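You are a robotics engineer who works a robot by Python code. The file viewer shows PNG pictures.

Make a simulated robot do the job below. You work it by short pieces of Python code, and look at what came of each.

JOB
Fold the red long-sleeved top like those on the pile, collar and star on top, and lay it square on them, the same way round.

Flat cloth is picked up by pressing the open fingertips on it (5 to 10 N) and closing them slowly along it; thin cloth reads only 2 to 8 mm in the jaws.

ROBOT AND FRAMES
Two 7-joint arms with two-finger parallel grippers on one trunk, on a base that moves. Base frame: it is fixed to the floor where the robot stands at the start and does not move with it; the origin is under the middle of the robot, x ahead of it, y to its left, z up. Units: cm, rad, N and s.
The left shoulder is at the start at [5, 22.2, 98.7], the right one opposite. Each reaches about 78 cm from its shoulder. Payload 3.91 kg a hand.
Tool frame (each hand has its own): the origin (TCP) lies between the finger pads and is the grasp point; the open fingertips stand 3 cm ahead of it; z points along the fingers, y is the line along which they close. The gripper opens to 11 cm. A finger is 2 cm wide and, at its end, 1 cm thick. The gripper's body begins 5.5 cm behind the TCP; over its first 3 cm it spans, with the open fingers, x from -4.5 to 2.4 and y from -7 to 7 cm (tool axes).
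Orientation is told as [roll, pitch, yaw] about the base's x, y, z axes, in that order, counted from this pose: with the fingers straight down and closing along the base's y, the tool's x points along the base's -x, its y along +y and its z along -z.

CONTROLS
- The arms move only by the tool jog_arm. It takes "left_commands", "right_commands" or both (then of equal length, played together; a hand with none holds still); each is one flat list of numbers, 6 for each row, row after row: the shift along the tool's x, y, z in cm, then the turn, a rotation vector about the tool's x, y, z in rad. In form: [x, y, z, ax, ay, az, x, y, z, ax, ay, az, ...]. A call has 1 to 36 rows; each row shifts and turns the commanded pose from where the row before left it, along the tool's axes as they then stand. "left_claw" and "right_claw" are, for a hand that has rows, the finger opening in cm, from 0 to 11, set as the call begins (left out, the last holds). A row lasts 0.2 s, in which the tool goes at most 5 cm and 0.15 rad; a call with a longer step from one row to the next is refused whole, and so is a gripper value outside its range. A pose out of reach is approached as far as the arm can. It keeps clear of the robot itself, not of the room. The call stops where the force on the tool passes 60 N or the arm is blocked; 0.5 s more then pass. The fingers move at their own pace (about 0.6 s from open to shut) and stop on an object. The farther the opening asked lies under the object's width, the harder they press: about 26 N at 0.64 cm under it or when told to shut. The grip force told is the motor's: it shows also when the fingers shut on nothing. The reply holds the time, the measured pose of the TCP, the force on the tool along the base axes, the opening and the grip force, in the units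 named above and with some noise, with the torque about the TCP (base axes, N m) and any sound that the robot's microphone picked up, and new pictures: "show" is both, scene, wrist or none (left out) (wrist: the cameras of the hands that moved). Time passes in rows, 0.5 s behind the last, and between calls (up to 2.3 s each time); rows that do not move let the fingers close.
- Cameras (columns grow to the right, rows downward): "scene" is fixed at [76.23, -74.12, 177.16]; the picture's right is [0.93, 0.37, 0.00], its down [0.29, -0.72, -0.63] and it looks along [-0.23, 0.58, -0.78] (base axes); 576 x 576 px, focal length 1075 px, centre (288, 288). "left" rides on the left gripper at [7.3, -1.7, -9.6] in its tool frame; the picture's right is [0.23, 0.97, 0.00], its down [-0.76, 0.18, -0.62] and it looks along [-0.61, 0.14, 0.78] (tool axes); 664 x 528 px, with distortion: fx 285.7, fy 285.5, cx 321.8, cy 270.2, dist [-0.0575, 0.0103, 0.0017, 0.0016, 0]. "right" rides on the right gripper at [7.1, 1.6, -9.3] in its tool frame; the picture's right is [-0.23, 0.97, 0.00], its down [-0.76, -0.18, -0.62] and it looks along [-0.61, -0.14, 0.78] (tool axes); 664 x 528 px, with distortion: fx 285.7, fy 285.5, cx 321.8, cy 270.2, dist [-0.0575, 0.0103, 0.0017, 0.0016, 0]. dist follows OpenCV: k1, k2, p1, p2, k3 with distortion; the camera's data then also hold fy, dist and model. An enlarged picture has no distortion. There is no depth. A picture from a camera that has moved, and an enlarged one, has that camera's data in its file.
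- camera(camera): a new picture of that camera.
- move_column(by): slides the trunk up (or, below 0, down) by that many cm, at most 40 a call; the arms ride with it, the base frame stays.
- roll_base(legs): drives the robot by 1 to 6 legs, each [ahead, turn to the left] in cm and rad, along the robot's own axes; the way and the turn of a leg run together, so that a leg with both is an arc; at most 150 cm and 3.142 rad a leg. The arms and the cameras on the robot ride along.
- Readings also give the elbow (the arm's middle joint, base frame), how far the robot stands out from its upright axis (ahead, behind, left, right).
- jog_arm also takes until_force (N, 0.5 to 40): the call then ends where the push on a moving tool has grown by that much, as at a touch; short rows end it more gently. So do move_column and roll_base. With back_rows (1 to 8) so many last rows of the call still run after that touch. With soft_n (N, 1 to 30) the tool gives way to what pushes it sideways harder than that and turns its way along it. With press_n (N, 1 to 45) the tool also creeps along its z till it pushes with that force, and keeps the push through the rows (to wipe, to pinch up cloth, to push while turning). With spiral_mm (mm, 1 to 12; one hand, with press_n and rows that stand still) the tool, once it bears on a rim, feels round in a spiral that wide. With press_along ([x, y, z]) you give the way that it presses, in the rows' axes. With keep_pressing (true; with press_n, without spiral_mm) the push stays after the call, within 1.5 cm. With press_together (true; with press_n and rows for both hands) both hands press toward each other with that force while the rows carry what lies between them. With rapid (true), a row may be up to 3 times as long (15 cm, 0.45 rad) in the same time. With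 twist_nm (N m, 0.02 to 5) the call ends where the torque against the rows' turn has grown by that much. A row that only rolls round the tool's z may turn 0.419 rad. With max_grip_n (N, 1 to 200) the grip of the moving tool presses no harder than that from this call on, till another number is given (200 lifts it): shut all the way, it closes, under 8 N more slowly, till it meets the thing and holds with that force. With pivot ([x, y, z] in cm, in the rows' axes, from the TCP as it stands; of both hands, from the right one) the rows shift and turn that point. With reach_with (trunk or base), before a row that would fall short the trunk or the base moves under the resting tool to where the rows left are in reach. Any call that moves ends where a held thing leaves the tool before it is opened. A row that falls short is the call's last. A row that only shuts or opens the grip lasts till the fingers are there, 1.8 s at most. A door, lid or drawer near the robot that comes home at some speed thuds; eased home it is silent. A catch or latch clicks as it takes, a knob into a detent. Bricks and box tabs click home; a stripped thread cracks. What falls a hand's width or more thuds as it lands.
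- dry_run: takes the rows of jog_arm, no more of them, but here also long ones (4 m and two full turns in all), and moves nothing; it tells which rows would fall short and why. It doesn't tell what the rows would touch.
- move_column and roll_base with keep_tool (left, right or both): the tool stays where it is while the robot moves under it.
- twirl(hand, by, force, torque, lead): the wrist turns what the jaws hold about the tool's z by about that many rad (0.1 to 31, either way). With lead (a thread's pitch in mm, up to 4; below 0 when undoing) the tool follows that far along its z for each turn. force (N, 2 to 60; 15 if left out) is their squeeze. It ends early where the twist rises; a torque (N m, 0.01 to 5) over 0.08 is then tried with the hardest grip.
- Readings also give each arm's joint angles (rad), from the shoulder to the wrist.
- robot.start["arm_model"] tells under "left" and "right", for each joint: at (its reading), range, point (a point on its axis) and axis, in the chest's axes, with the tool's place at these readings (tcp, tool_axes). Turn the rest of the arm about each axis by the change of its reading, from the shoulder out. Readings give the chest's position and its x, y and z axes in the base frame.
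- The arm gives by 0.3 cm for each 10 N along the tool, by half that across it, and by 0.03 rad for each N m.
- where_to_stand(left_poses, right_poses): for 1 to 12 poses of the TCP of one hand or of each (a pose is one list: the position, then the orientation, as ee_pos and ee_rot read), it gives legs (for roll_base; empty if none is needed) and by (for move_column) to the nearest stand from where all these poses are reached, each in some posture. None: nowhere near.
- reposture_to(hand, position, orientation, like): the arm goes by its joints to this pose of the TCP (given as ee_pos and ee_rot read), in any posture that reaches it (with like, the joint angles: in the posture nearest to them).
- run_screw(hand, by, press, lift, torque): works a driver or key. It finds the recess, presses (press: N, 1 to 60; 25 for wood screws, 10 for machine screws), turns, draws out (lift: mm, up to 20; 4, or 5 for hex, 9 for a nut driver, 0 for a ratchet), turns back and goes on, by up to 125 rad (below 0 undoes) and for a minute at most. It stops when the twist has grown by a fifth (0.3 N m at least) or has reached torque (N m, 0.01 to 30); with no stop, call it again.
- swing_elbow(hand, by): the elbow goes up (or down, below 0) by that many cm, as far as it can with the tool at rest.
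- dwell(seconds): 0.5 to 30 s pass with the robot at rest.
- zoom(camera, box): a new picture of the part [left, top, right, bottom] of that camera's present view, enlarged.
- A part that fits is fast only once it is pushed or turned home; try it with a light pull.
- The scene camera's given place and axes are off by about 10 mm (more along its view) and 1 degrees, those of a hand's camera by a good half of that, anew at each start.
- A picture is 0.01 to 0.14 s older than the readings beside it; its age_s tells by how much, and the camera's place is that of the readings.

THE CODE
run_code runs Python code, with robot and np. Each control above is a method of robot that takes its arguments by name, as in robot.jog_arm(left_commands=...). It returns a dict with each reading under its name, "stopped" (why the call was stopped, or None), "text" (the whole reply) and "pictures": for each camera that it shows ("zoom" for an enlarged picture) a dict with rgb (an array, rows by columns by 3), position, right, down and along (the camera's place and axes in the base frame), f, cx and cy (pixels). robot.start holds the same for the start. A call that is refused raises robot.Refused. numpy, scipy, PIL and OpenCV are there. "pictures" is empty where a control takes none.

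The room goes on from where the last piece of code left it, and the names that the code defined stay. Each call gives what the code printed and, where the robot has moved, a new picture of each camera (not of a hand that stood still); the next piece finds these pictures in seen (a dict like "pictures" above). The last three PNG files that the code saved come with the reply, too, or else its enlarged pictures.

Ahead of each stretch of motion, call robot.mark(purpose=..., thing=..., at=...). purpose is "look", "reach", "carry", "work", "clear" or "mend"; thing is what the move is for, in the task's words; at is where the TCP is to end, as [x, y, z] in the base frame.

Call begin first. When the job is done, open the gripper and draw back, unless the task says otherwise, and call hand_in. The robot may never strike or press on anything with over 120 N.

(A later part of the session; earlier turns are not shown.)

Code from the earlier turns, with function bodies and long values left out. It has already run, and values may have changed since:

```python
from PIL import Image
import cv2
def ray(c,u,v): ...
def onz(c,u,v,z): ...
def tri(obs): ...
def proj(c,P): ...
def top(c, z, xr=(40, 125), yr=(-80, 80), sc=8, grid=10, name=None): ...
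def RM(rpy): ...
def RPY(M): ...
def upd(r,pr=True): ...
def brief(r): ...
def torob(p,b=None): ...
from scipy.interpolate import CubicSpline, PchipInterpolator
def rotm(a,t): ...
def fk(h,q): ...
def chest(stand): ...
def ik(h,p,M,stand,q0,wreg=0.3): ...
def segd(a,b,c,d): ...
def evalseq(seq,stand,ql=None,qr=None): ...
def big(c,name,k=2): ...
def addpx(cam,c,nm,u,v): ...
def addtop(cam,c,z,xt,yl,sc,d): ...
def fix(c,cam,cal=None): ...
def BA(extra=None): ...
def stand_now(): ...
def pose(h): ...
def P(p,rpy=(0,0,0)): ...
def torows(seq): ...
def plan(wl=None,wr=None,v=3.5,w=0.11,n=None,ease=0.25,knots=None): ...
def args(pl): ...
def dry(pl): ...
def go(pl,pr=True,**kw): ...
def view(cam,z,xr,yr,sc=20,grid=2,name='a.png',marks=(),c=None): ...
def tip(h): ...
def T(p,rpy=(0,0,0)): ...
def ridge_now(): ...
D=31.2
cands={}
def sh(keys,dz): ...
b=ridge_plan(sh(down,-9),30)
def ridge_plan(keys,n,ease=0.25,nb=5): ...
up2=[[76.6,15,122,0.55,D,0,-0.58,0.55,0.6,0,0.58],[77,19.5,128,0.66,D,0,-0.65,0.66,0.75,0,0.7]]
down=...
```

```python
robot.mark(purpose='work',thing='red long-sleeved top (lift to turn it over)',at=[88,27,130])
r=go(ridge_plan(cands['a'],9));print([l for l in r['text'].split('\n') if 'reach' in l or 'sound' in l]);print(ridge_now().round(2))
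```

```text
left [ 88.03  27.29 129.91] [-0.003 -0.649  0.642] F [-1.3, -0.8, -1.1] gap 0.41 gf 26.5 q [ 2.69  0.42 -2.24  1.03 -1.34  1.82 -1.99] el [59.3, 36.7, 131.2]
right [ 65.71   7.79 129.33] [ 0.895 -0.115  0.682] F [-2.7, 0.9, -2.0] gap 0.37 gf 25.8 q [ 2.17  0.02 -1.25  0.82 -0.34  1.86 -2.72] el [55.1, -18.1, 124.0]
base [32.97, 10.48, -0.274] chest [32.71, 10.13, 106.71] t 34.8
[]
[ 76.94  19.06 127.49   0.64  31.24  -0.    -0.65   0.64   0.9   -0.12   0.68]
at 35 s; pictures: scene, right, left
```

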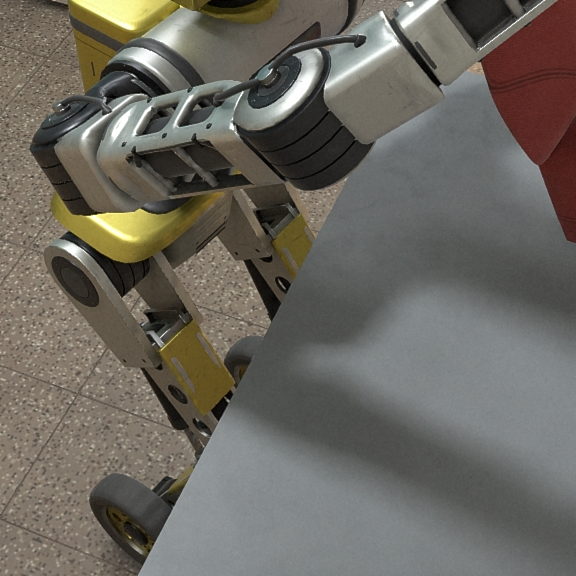

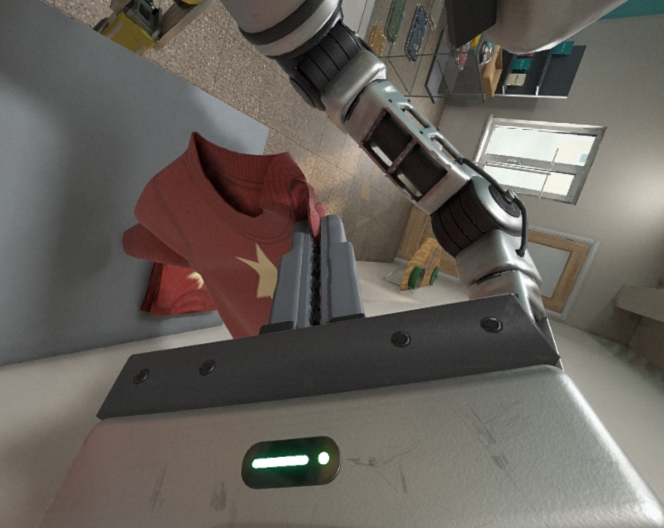

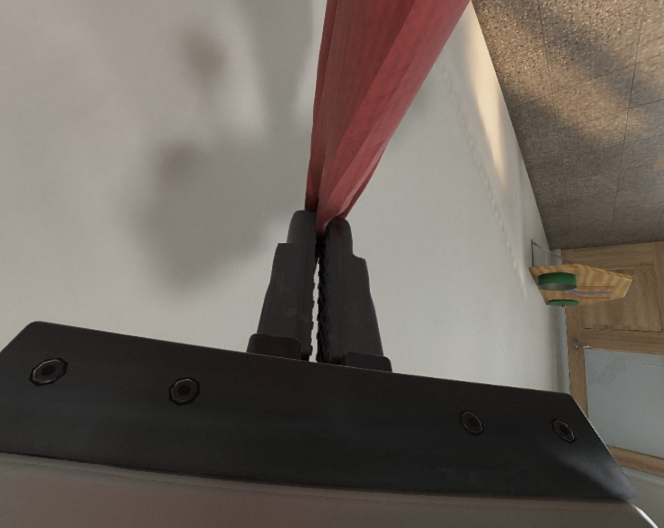

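```python
a=robot.zoom(camera='right',box=[90,170,250,330])['pictures']['zoom'];b=robot.zoom(camera='scene',box=[456,130,576,290])['pictures']['zoom']
print(tri([(fix(seen['right'],'right'),123,238),(fix(seen['scene'],'scene'),567,240)]))
```

```text
(array([76.1082943 , 17.03778243, 81.91369258]), [0.61, 0.61])
at 37 s; pictures: 075_zoom.png, 076_zoom.png
```

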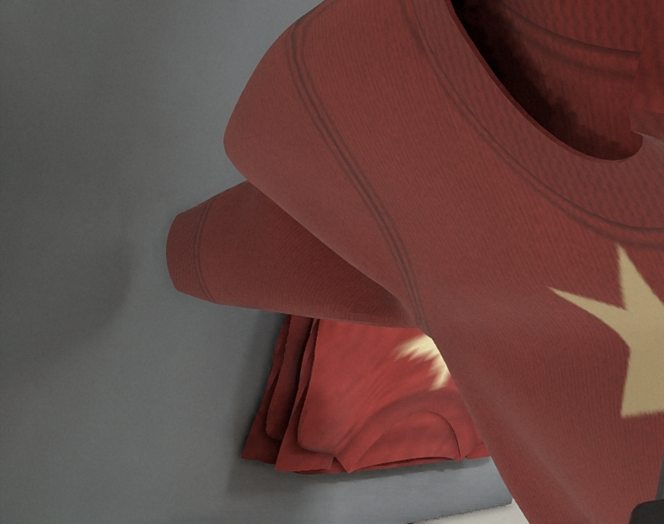

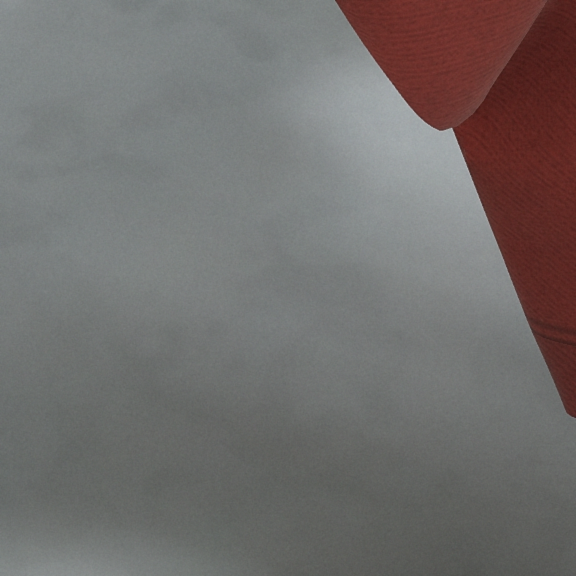

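```python
down=[[76.8,17.5,122,0.56,D,0,-0.6,0.56,0.78,-0.08,0.62],[75.8,13.5,114,0.42,D,0,-0.53,0.42,0.66,0,0.5],[74.3,8.5,105,0.27,D,0,-0.45,0.27,0.6,0,0.33],[72,-2,92,0.11,D,0,-0.38,0.11,0.55,0,0.11],[71.3,-10.5,83,0.06,D,0,-0.42,0.06,0.55,0,0.06],[71.3,-15,79.7,0.06,D,0,-0.48,0.06,0.55,0,0.06]]
pl=ridge_plan(down,34,ease=0.15);d=dry(pl)
def notes(r): print([l for l in r['text'].split('\n') if any(w in l for w in('reach','sound','left the','slip','heard'))])
if 'every row' in d['text']:
    robot.mark(purpose='work',thing='red long-sleeved top (lay it face down, left side folded)',at=[85.5,-14,82.4])
    r=go(pl);notes(r);print(ridge_now().round(2))
```

```text
rows 34 every row is in reach
left [ 85.51 -14.03  82.16] [ 0.009 -0.482  0.052] F [0.3, -0.4, 1.2] gap 0.41 gf 25.5 q [ 1.59 -0.34 -2.04  0.72 -1.69  1.21 -1.65] el [66.8, 11.4, 106.5]
right [ 55.86 -17.33  82.18] [0.55  0.    0.054] F [-1.3, 1.6, 0.7] gap 0.37 gf 26.4 q [ 1.69  1.29 -2.02  2.2  -1.22  1.01 -2.77] el [33.4, -42.4, 107.1]
base [32.97, 10.48, -0.274] chest [32.71, 10.12, 106.76] t 46.0
[]
[ 71.34 -14.85  79.56   0.06  31.18   0.01  -0.48   0.05   0.55   0.     0.05]
at 46 s; pictures: scene, right, left
```

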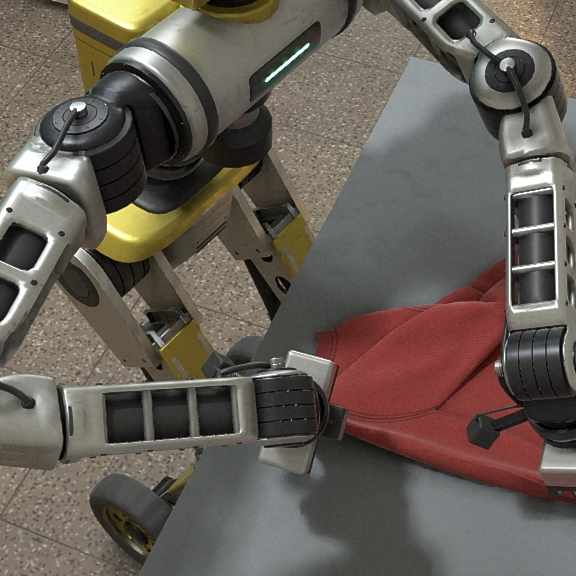

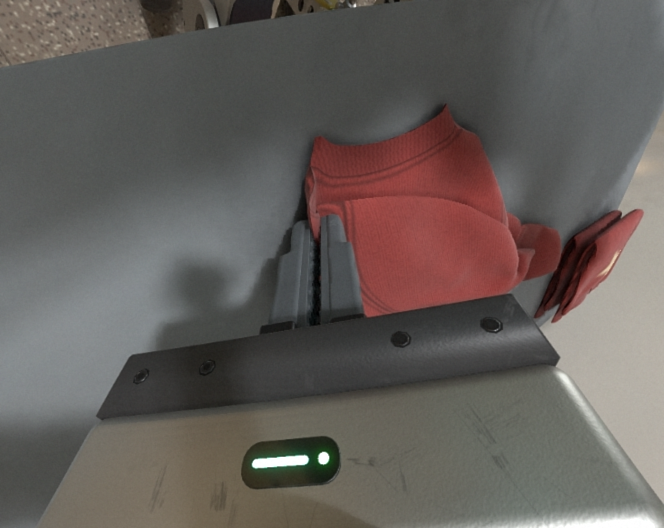

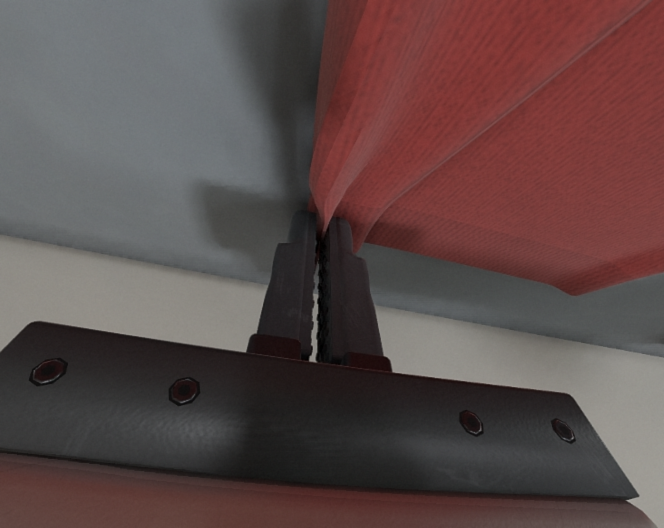

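```python
a=robot.zoom(camera='scene',box=[300,240,576,516])['pictures']['zoom'];big(a,'a.png')
b=robot.zoom(camera='right',box=[280,90,600,340])['pictures']['zoom'];big(b,'b.png')
view('scene',79,(45,95),(-25,30),sc=18,grid=5,name='c.png')
```

```text
at 46 s; pictures: a.png, b.png, c.png
```

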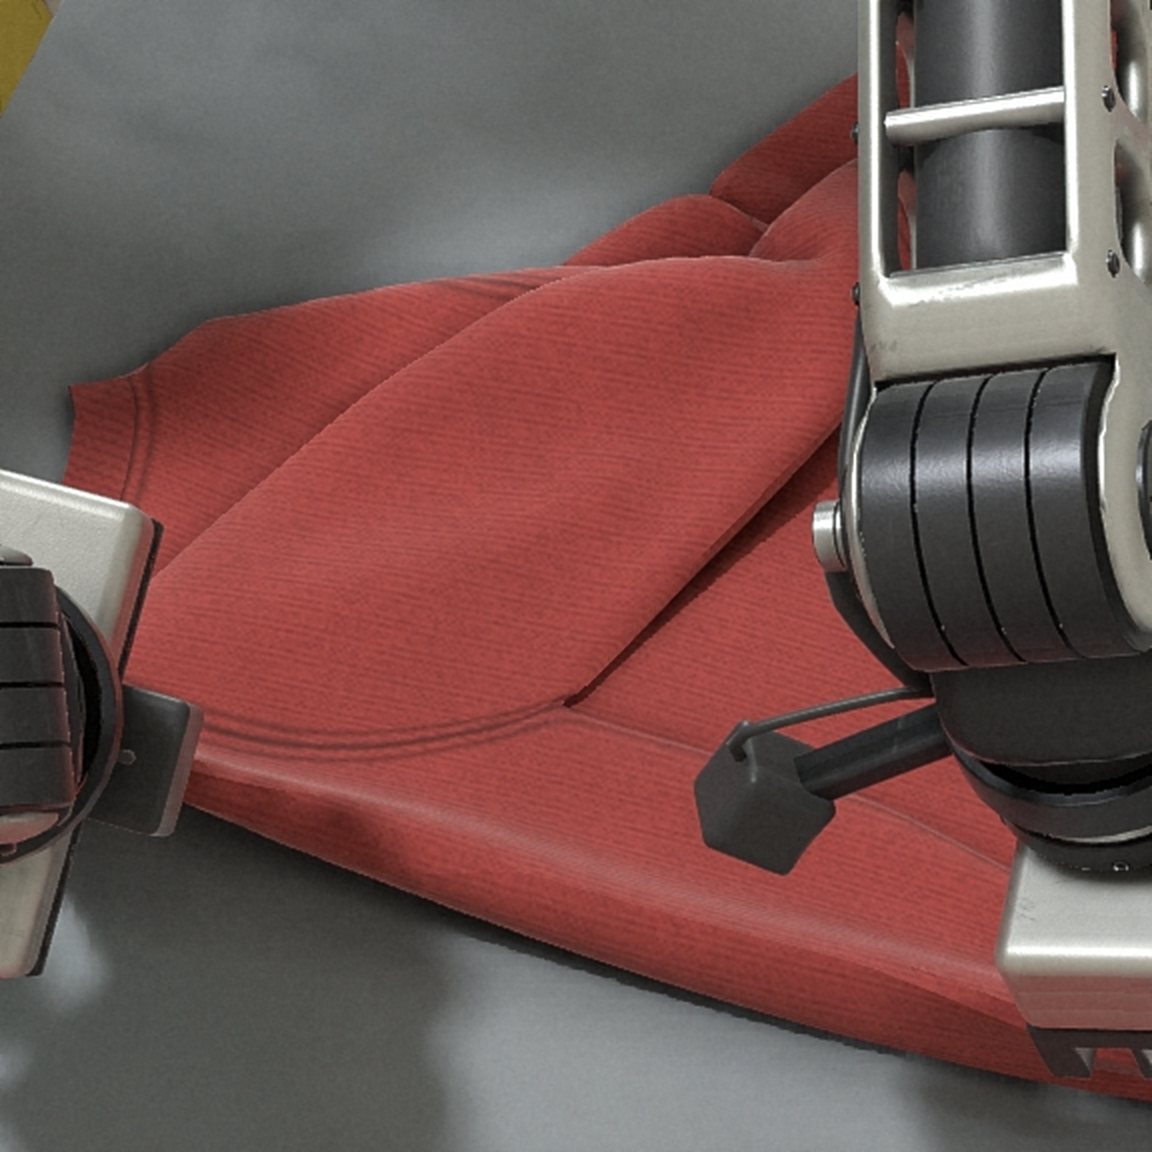

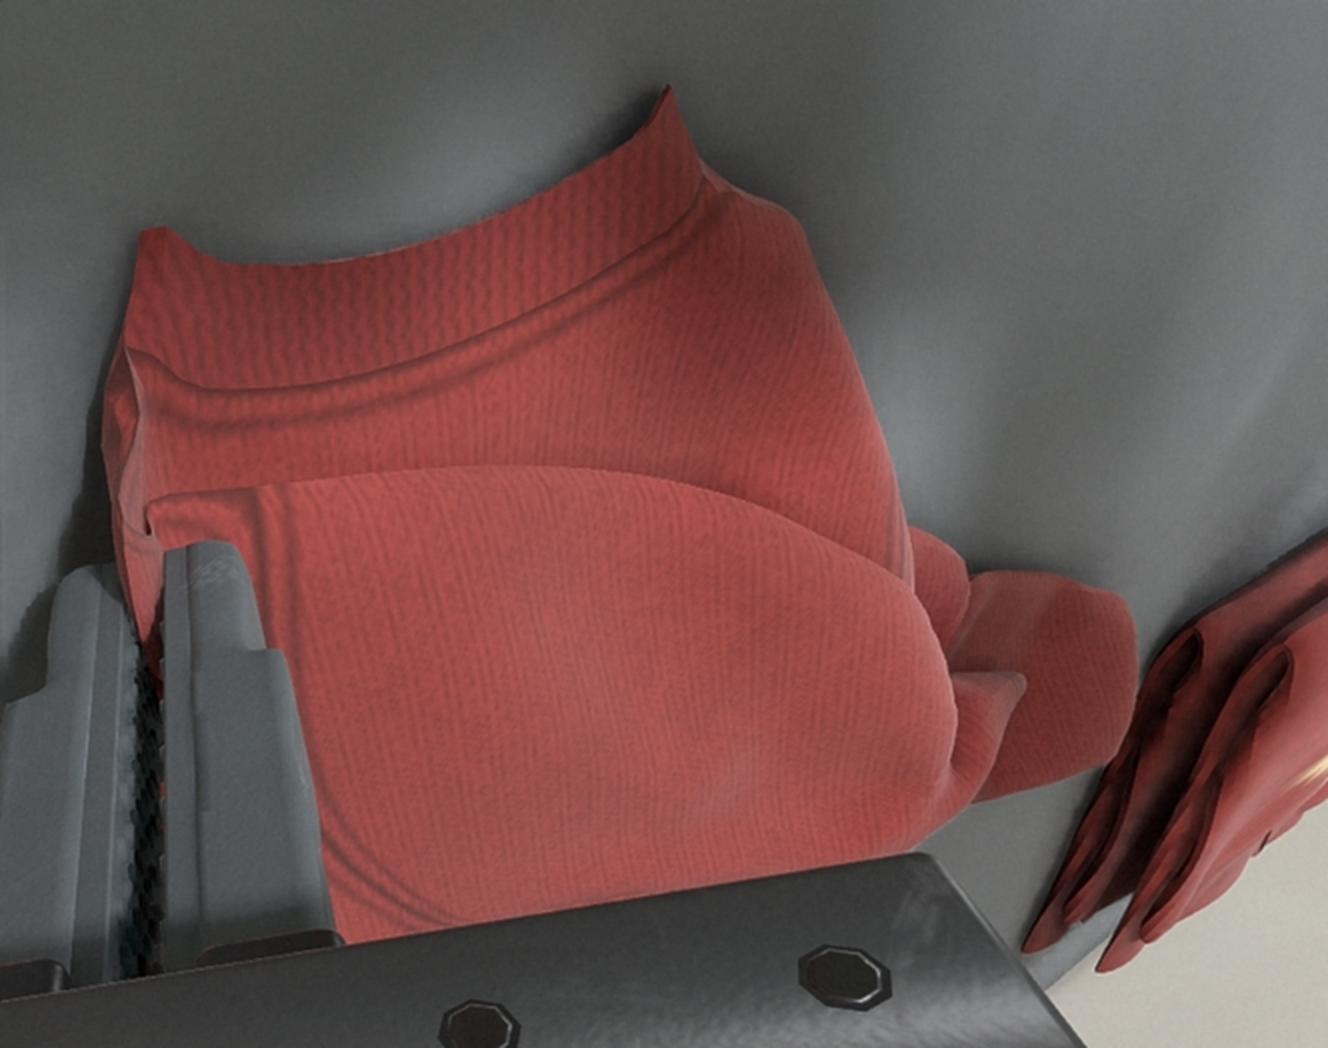

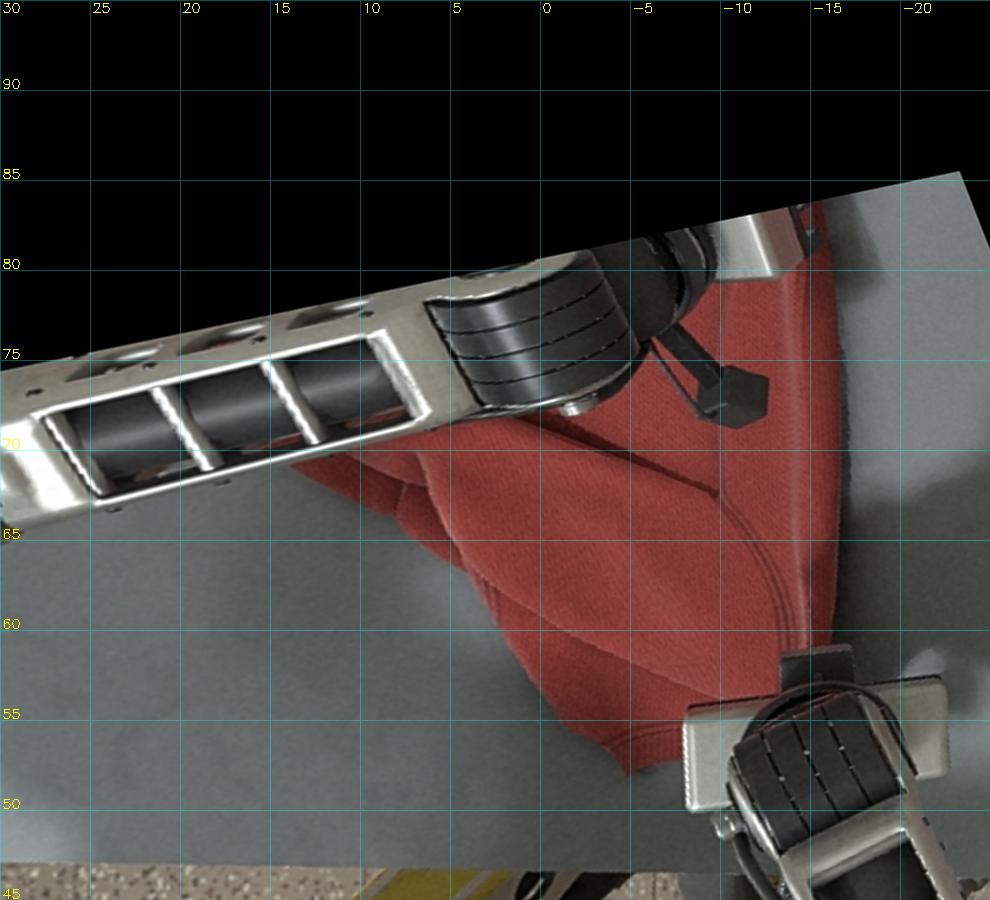

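```python
def still(h,n): return [pose(h)]*n
def pre(pl,n): return {h:[x[0]]*n+list(x) for h,x in pl.items()}
p,M=pose('left')
pl=pre(plan([(p+np.array([-1.5,0.3,4.5]),M),P([81,-5,93],[0,-0.1,0.2]),P([77,4,97],[0,0.35,0.35])]),3);d=dry(pl)
if 'every row' in d['text']:
    robot.mark(purpose='reach',thing='cuff of the first sleeve',at=[77,4,97])
    r=go(pl,left_claw=6);notes(r)
    view('left',79,(48,98),(-25,35),sc=18,grid=5,name='a.png');view('scene',79,(48,98),(-25,35),sc=18,grid=5,name='b.png')
```

```text
rows 17 every row is in reach
left [76.96  4.14 96.98] [-0.002  0.353  0.354] F [-0.7, -2.2, 0.7] gap 6.0 gf 0.1 q [ 1.79  0.44 -1.63  1.44 -1.03  1.61 -1.5 ] el [72.7, 33.3, 112.7]
right [ 55.88 -17.3   82.16] [0.55  0.    0.054] F [-1.9, 1.4, 0.6] gap 0.37 gf 26.2 q [ 1.69  1.29 -2.02  2.2  -1.22  1.01 -2.77] el [33.4, -42.4, 107.1]
base [32.97, 10.48, -0.274] chest [32.71, 10.12, 106.76] t 50.2
[]
at 50 s; pictures: scene, left, a.png, b.png
```

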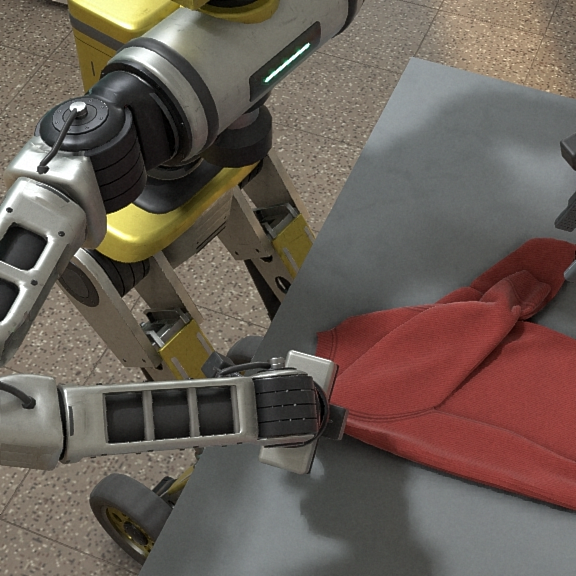

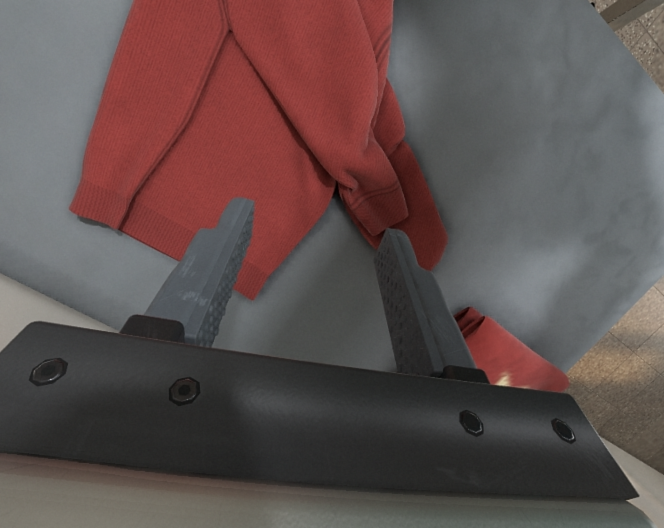

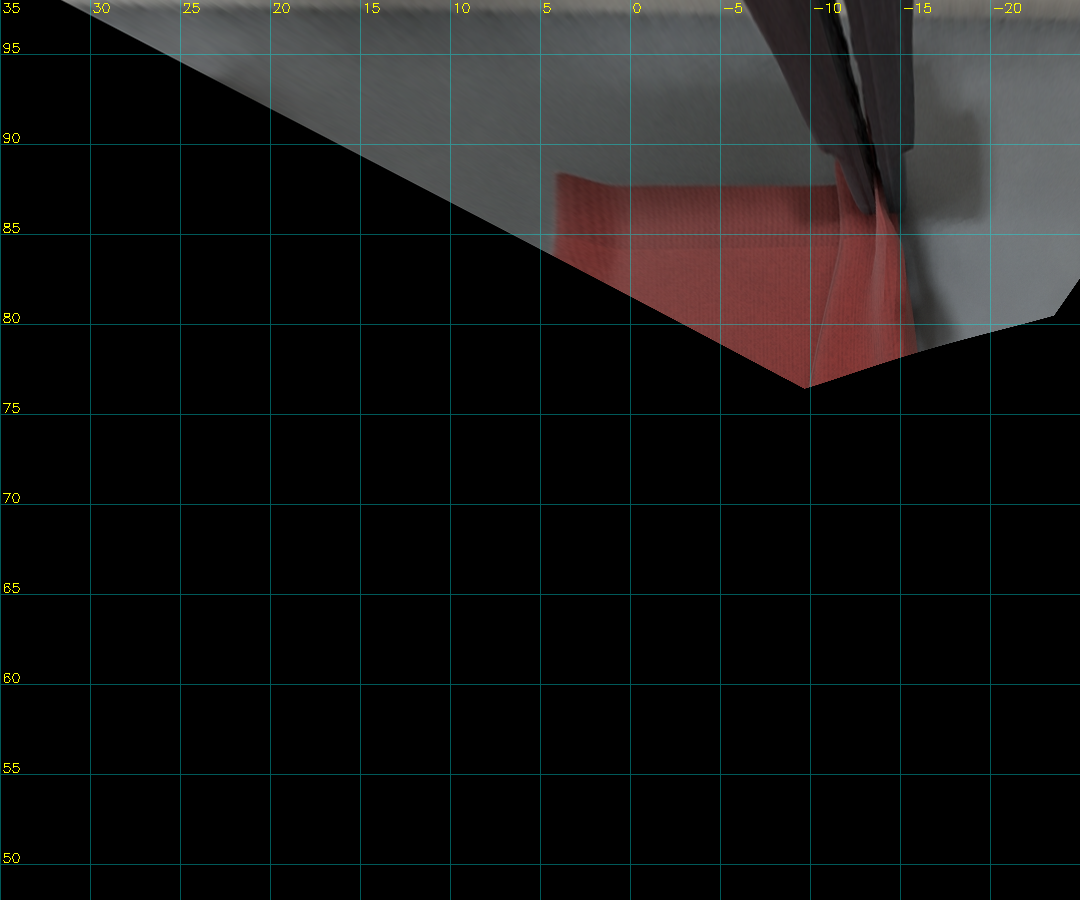

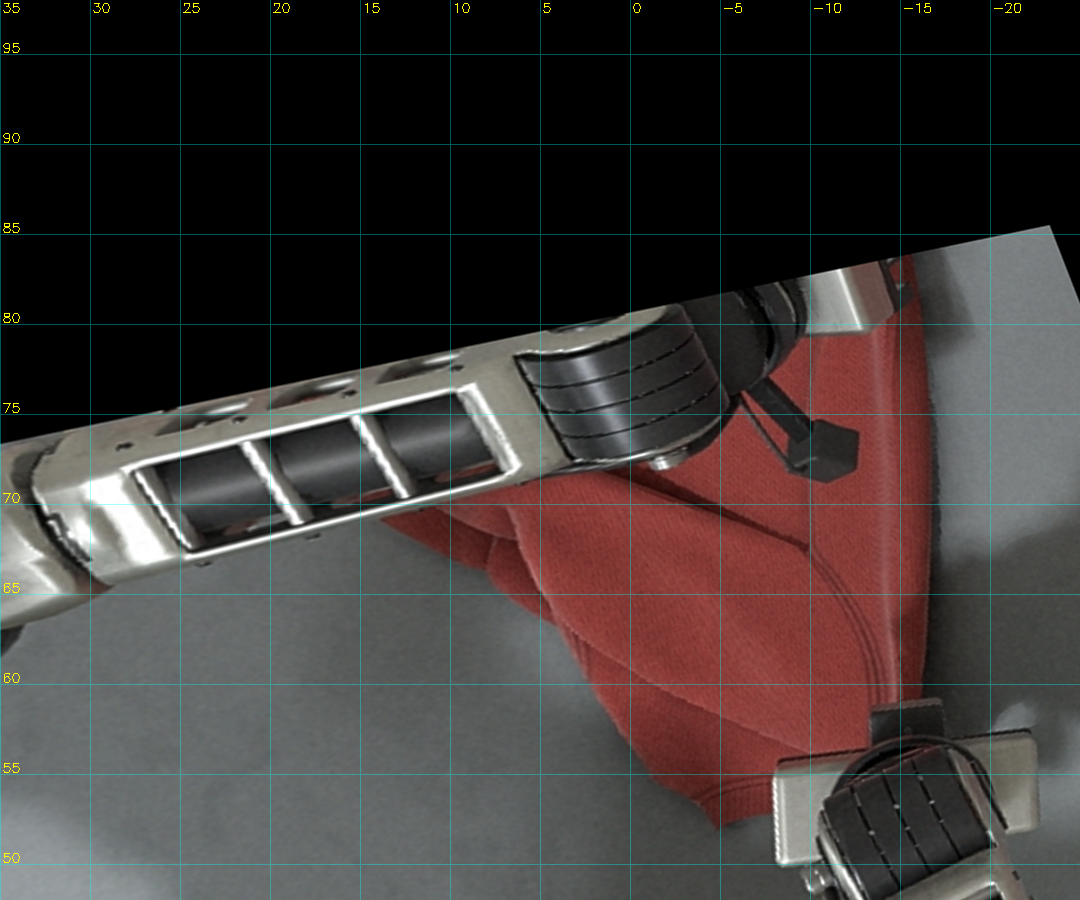

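```python
def cam(n): return robot.camera(camera=n)['pictures'][n]
def view(cn,z,xr,yr,sc=20,grid=2,name='a.png',marks=(),c=None):
    c=cam(cn) if c is None else c
    im=top(fix(c,cn),z,xr,yr,sc,grid)
    for x,y in marks: cv2.circle(im,(int((yr[1]-y)*sc),int((xr[1]-x)*sc)),4,(0,255,0),-1)
    Image.fromarray(im).save(name);return c
cl=view('left',79,(48,98),(-25,35),sc=18,grid=5,name='a.png')
za=robot.zoom(camera='left',box=[280,80,480,290])['pictures']['zoom'];big(za,'b.png')
zs=robot.zoom(camera='scene',box=[416,210,576,370])['pictures']['zoom'];big(zs,'c.png')
```

```text
at 50 s; pictures: a.png, b.png, c.png
```

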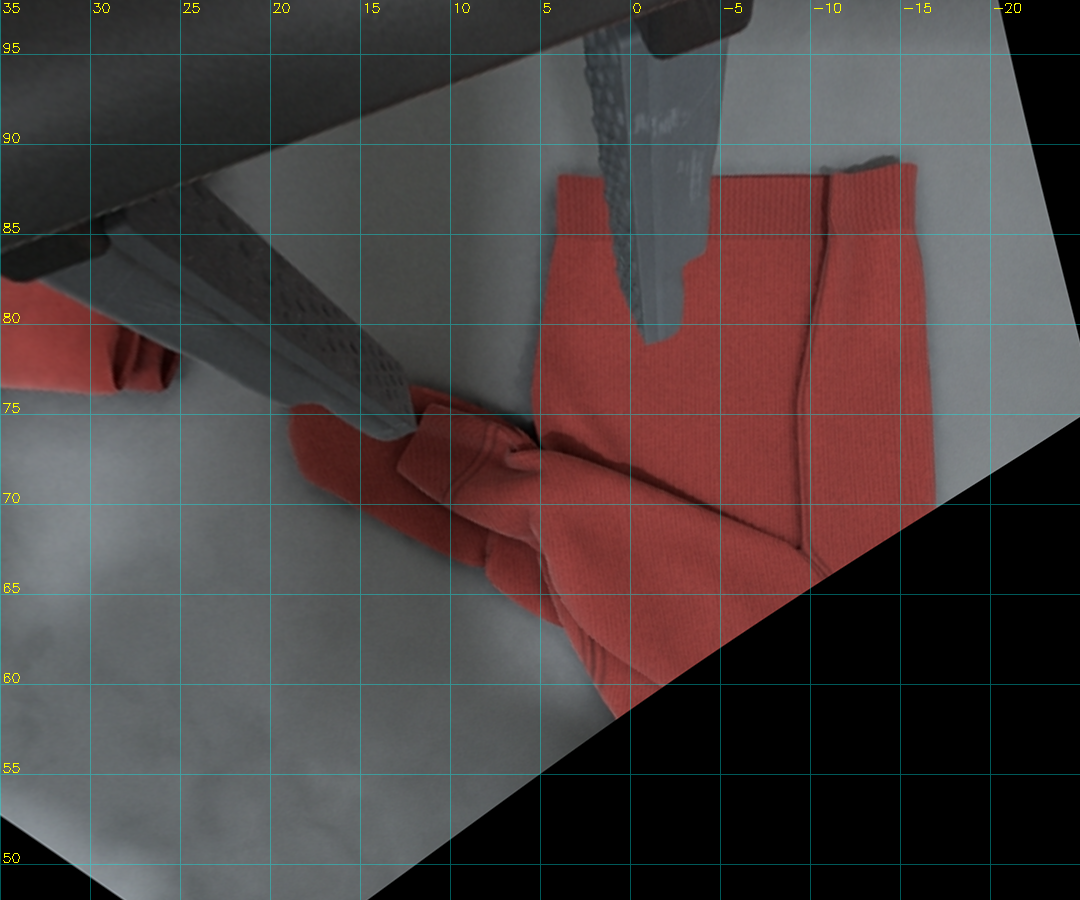

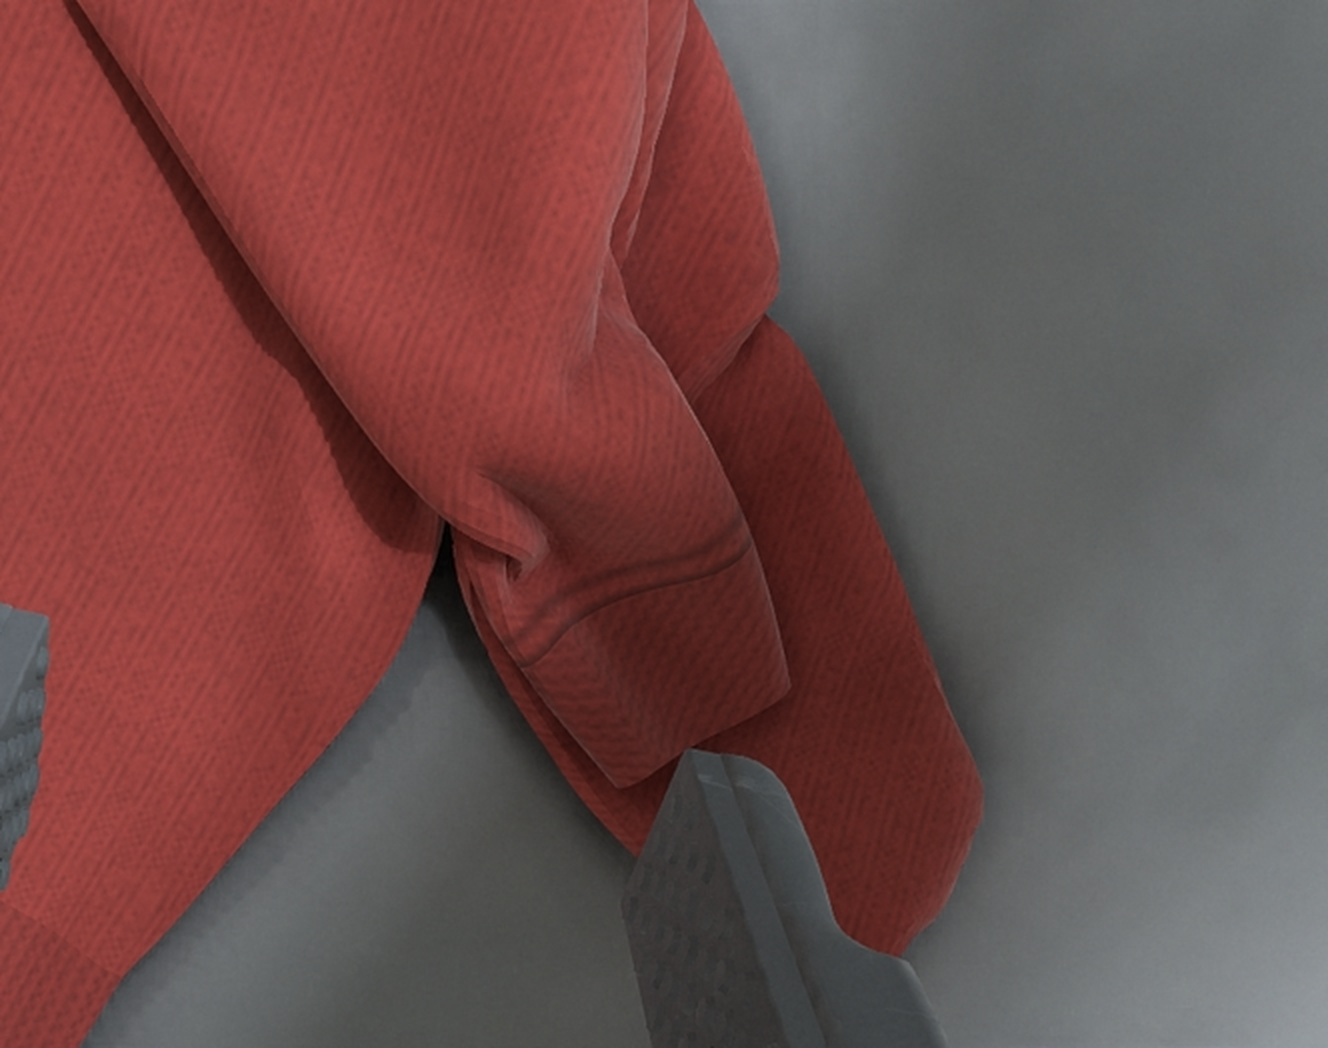

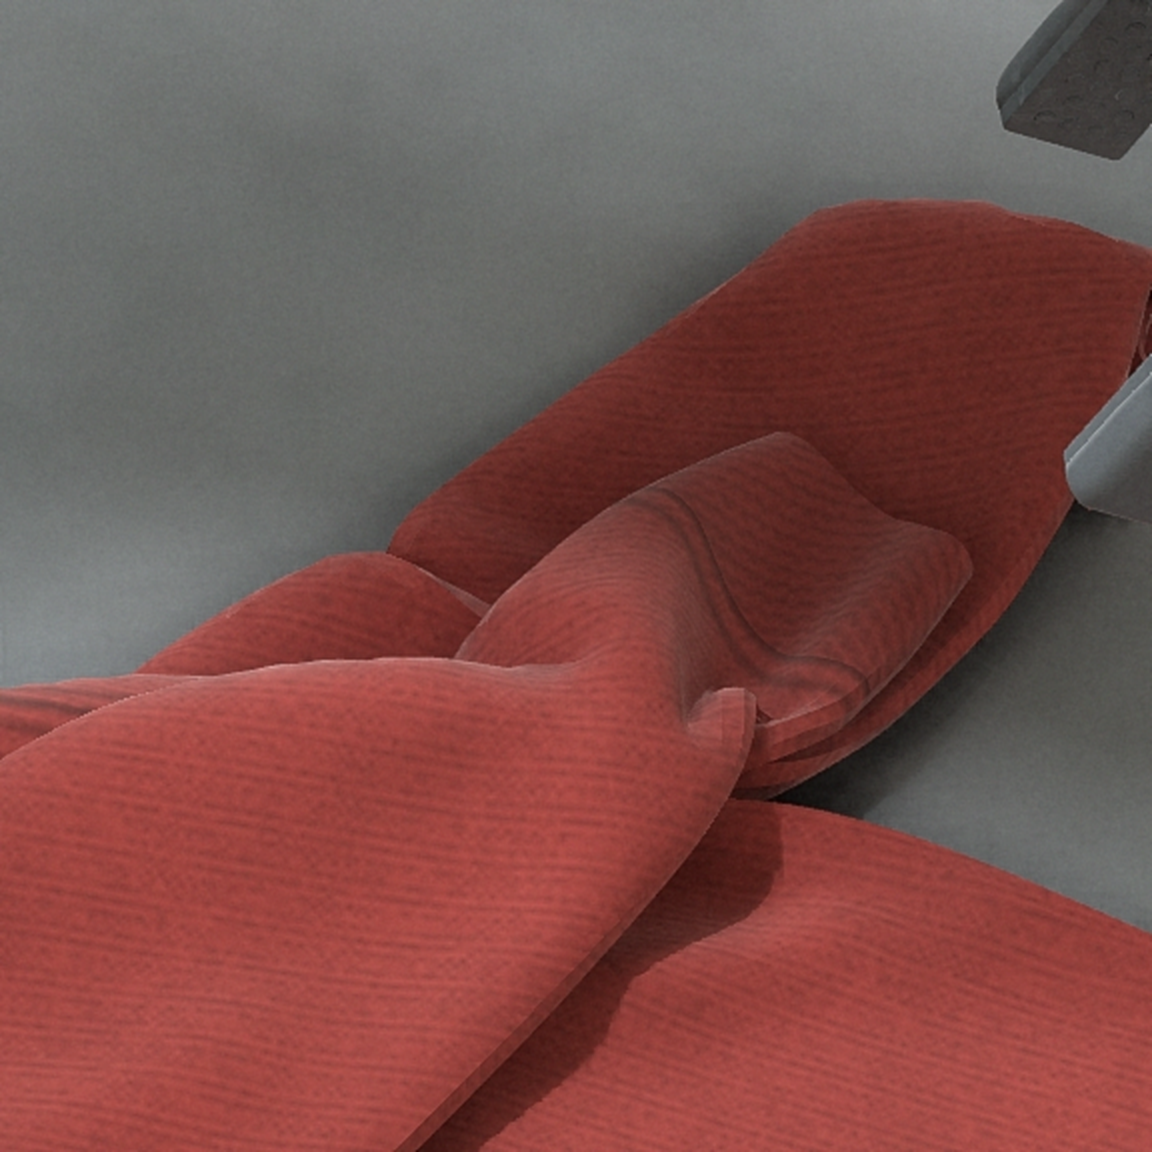

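```python
A,B=fix(za,'left'),fix(zs,'scene')
for nm,a,b in [('cuff near',(790,688),(778,433)),('cuff far',(620,787),(968,565)),('kink',(543,548),(745,692)),('seam near',(752,540),(650,490)),('seam far',(522,665),(862,690)),('s2 notch',(766,316),(388,553)),('s2 end',(980,790),(835,205)),('s1 neck',(612,260),(470,660))]:
    p,e=tri([(A,a[0]/2,a[1]/2),(B,b[0]/2,b[1]/2)]);print(nm,p.round(1),e)
zr=robot.zoom(camera='right',box=[430,160,600,310])['pictures']['zoom'];big(zr,'a.png')
view('scene',79.5,(48,85),(-22,25),sc=22,grid=5,name='b.png');
```

```text
cuff near [71.9 13.3 78.4] [0.06, 0.06]
cuff far [75.5 11.2 79. ] [0.12, 0.12]
kink [72.5  6.8 79.5] [0.08, 0.08]
seam near [70.1 10.3 79.6] [0.04, 0.04]
seam far [74.5  7.9 79.1] [0.12, 0.12]
s2 notch [66.4  8.3 78.6] [0.01, 0.01]
s2 end [71.5 18.  79.1] [0.03, 0.03]
s1 neck [68.2  4.7 81. ] [0.3, 0.3]
at 50 s; pictures: a.png, b.png
```

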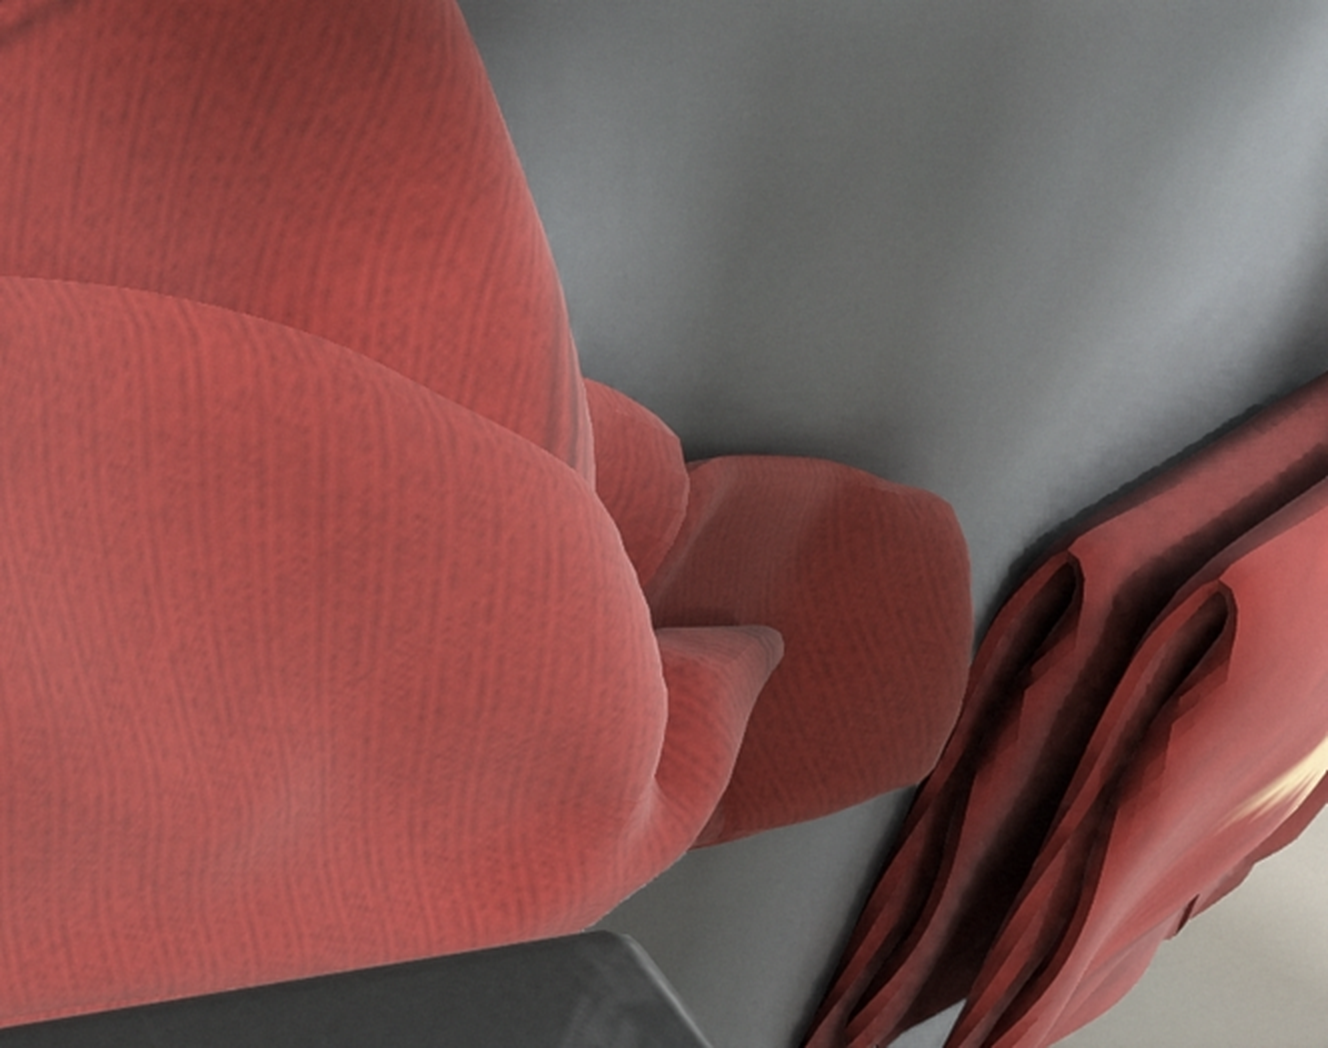

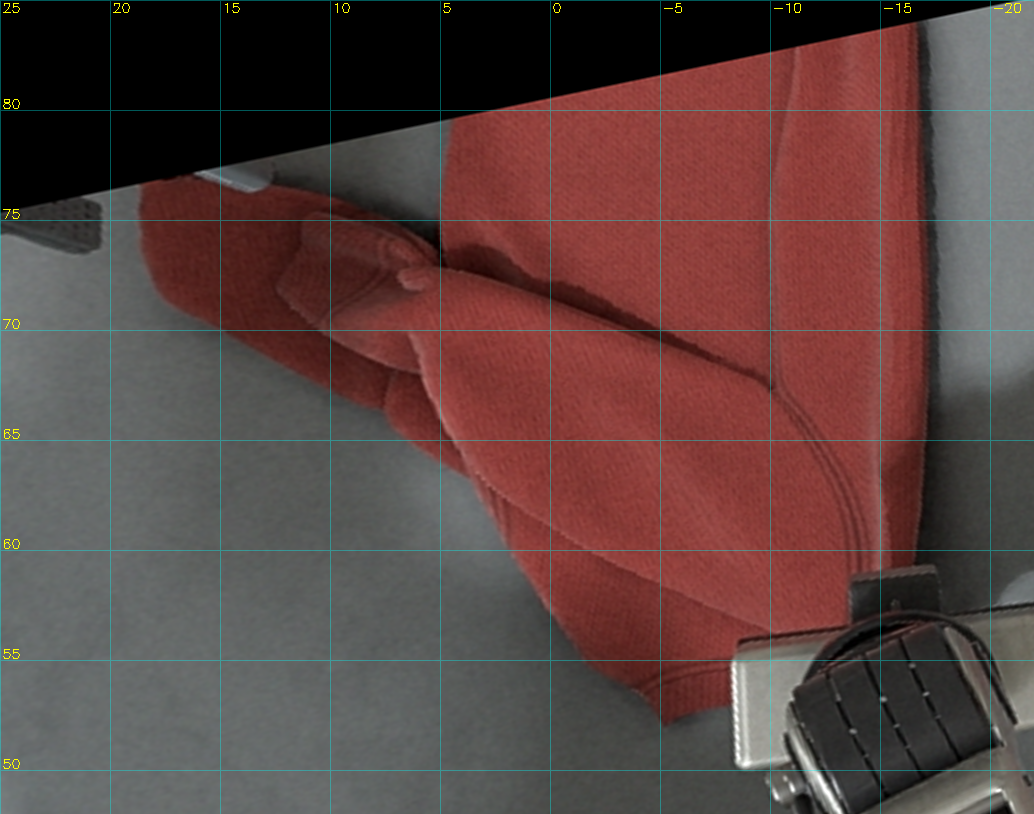

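```python
def run(pl,**kw):
    d=robot.dry_run(**args({h:x[:37] for h,x in pl.items()}))
    if 'every row' not in d['text']:
        print('NOT RUN',d['text']);return None
    r=go(pl,**kw);notes(r);return r
pl=plan([T([74.5,13.5,87],[0,0.1,0.85]),T([74.3,15.8,80.6],[0,0,1.05])])
robot.mark(purpose='reach',thing='second sleeve',at=[74.3,15.8,81.5])
r=run(pl,left_claw=4.5)
view('left',79,(62,86),(2,30),sc=30,grid=2,name='a.png',marks=[(74.3+2.75*np.sin(1.05)*k,15.8-2.75*np.cos(1.05)*k) for k in(-1,1)]);
```

```text
left [74.26 15.72 83.56] [0.    0.    1.045] F [1.0, 0.0, 0.8] gap 4.5 gf 0.0 q [ 1.78  0.79 -1.96  2.04 -1.55  1.29 -0.6 ] el [70.2, 43.1, 110.6]
right [ 55.88 -17.3   82.18] [0.55  0.    0.054] F [-0.9, 0.7, 0.4] gap 0.37 gf 26.3 q [ 1.69  1.29 -2.02  2.2  -1.22  1.01 -2.77] el [33.4, -42.4, 107.0]
base [32.97, 10.48, -0.274] chest [32.71, 10.12, 106.73] t 52.8
[]
at 53 s; pictures: scene, left, a.png
```

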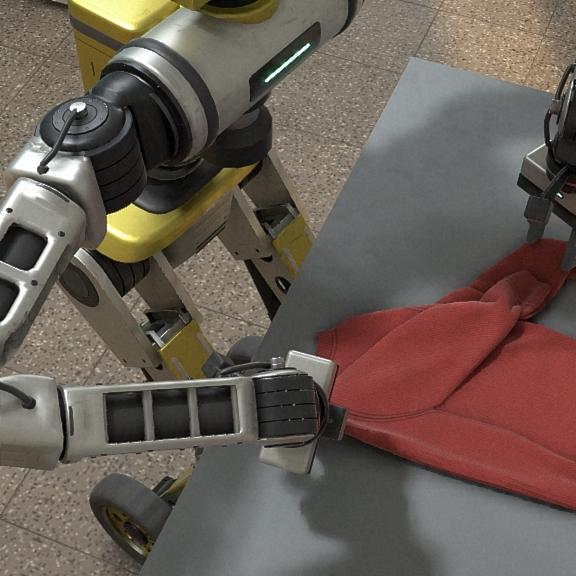

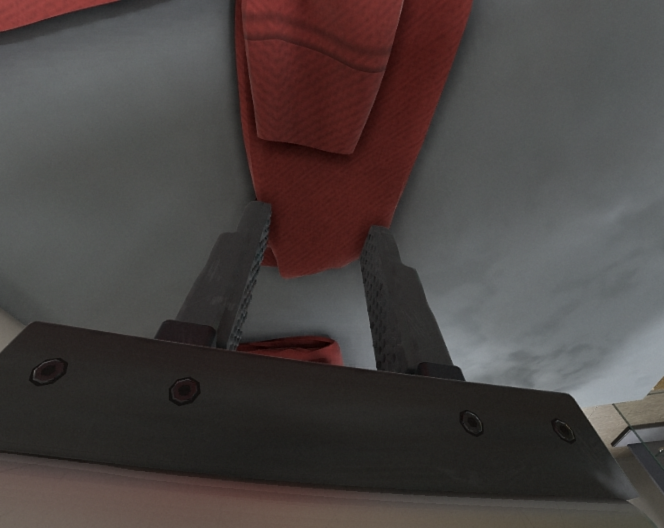

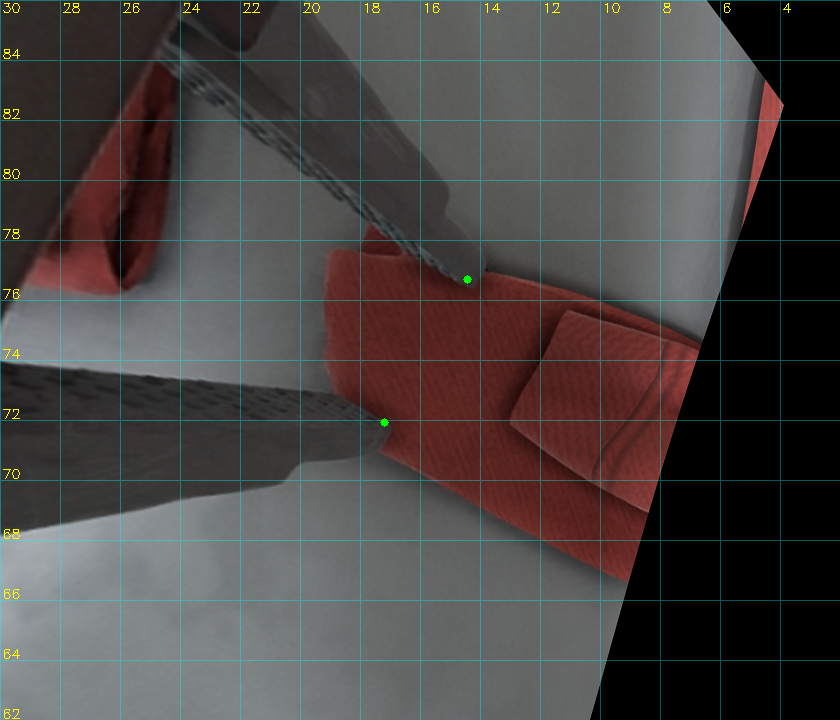

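```python
def press(h,d=1.4,n=7,st=5):
    k=max(1,int(np.ceil(d/0.5)))
    r=robot.jog_arm(**{h+'_commands':[0,0,d/k,0,0,0]*k+[0]*6*st},press_n=n);upd(r,False)
    print(h,'pressed',r[h+'_ee_pos'],r[h+'_ft_force'],r['stopped']);return r[h+'_ft_force'][2]
def pinch(hs,n=7):
    kw={}
    for h in hs: kw[h+'_commands']=[0]*6*6;kw[h+'_claw']=0
    r=robot.jog_arm(**kw,press_n=n,max_grip_n=25);upd(r);return r
robot.mark(purpose='reach',thing='second sleeve',at=[74.3,15.8,81.5])
f=press('left')
if f>4.5:
    pinch(['left']);a=robot.zoom(camera='left',box=[180,60,460,300])
```

```text
left pressed [74.29, 15.71, 81.6] [-0.1, -0.6, 4.3] None
at 55 s; pictures: scene, left
```

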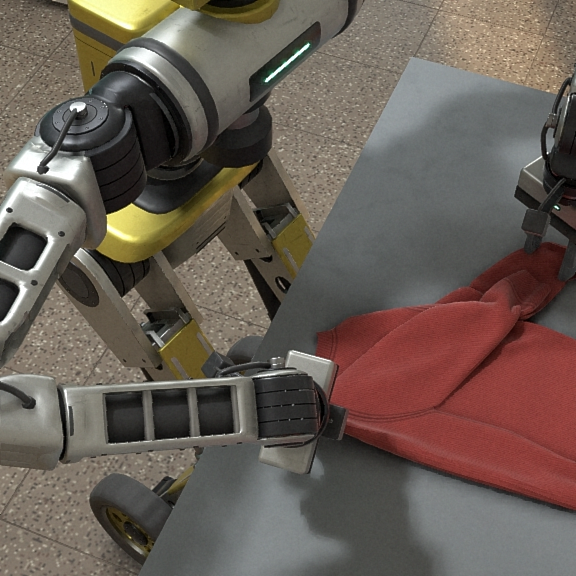

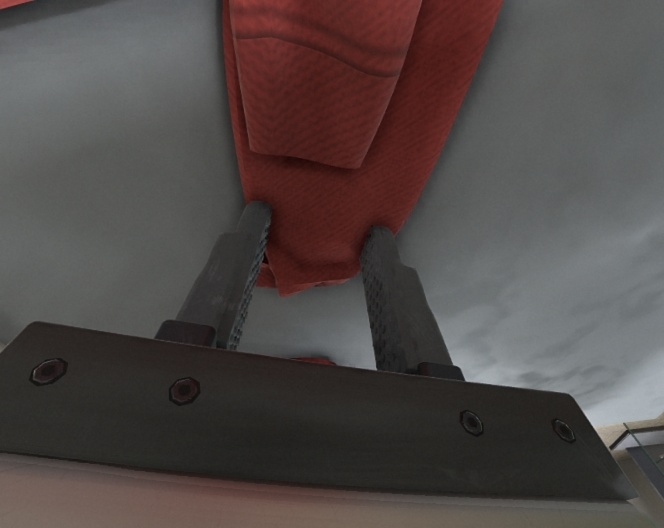

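```python
f=press('left',d=0.1,st=3)
pinch(['left']);a=robot.zoom(camera='left',box=[180,60,460,300])
```

```text
left pressed [74.29, 15.7, 81.41] [0.2, -0.5, 7.5] None
left [74.34 15.71 81.41] [-0.005  0.004  1.052] F [-0.4, -0.6, 7.1] gap 0.76 gf 6.5 q [ 1.73  0.78 -1.98  2.02 -1.6   1.25 -0.59] el [70.4, 43.0, 109.5]
right [ 55.86 -17.31  82.17] [0.55  0.    0.054] F [-1.0, 0.9, 0.2] gap 0.37 gf 25.5 q [ 1.69  1.29 -2.02  2.2  -1.22  1.01 -2.77] el [33.4, -42.4, 107.0]
base [32.97, 10.48, -0.274] chest [32.69, 10.11, 106.73] t 62.2
at 62 s; pictures: scene, left, 098_zoom.png
```

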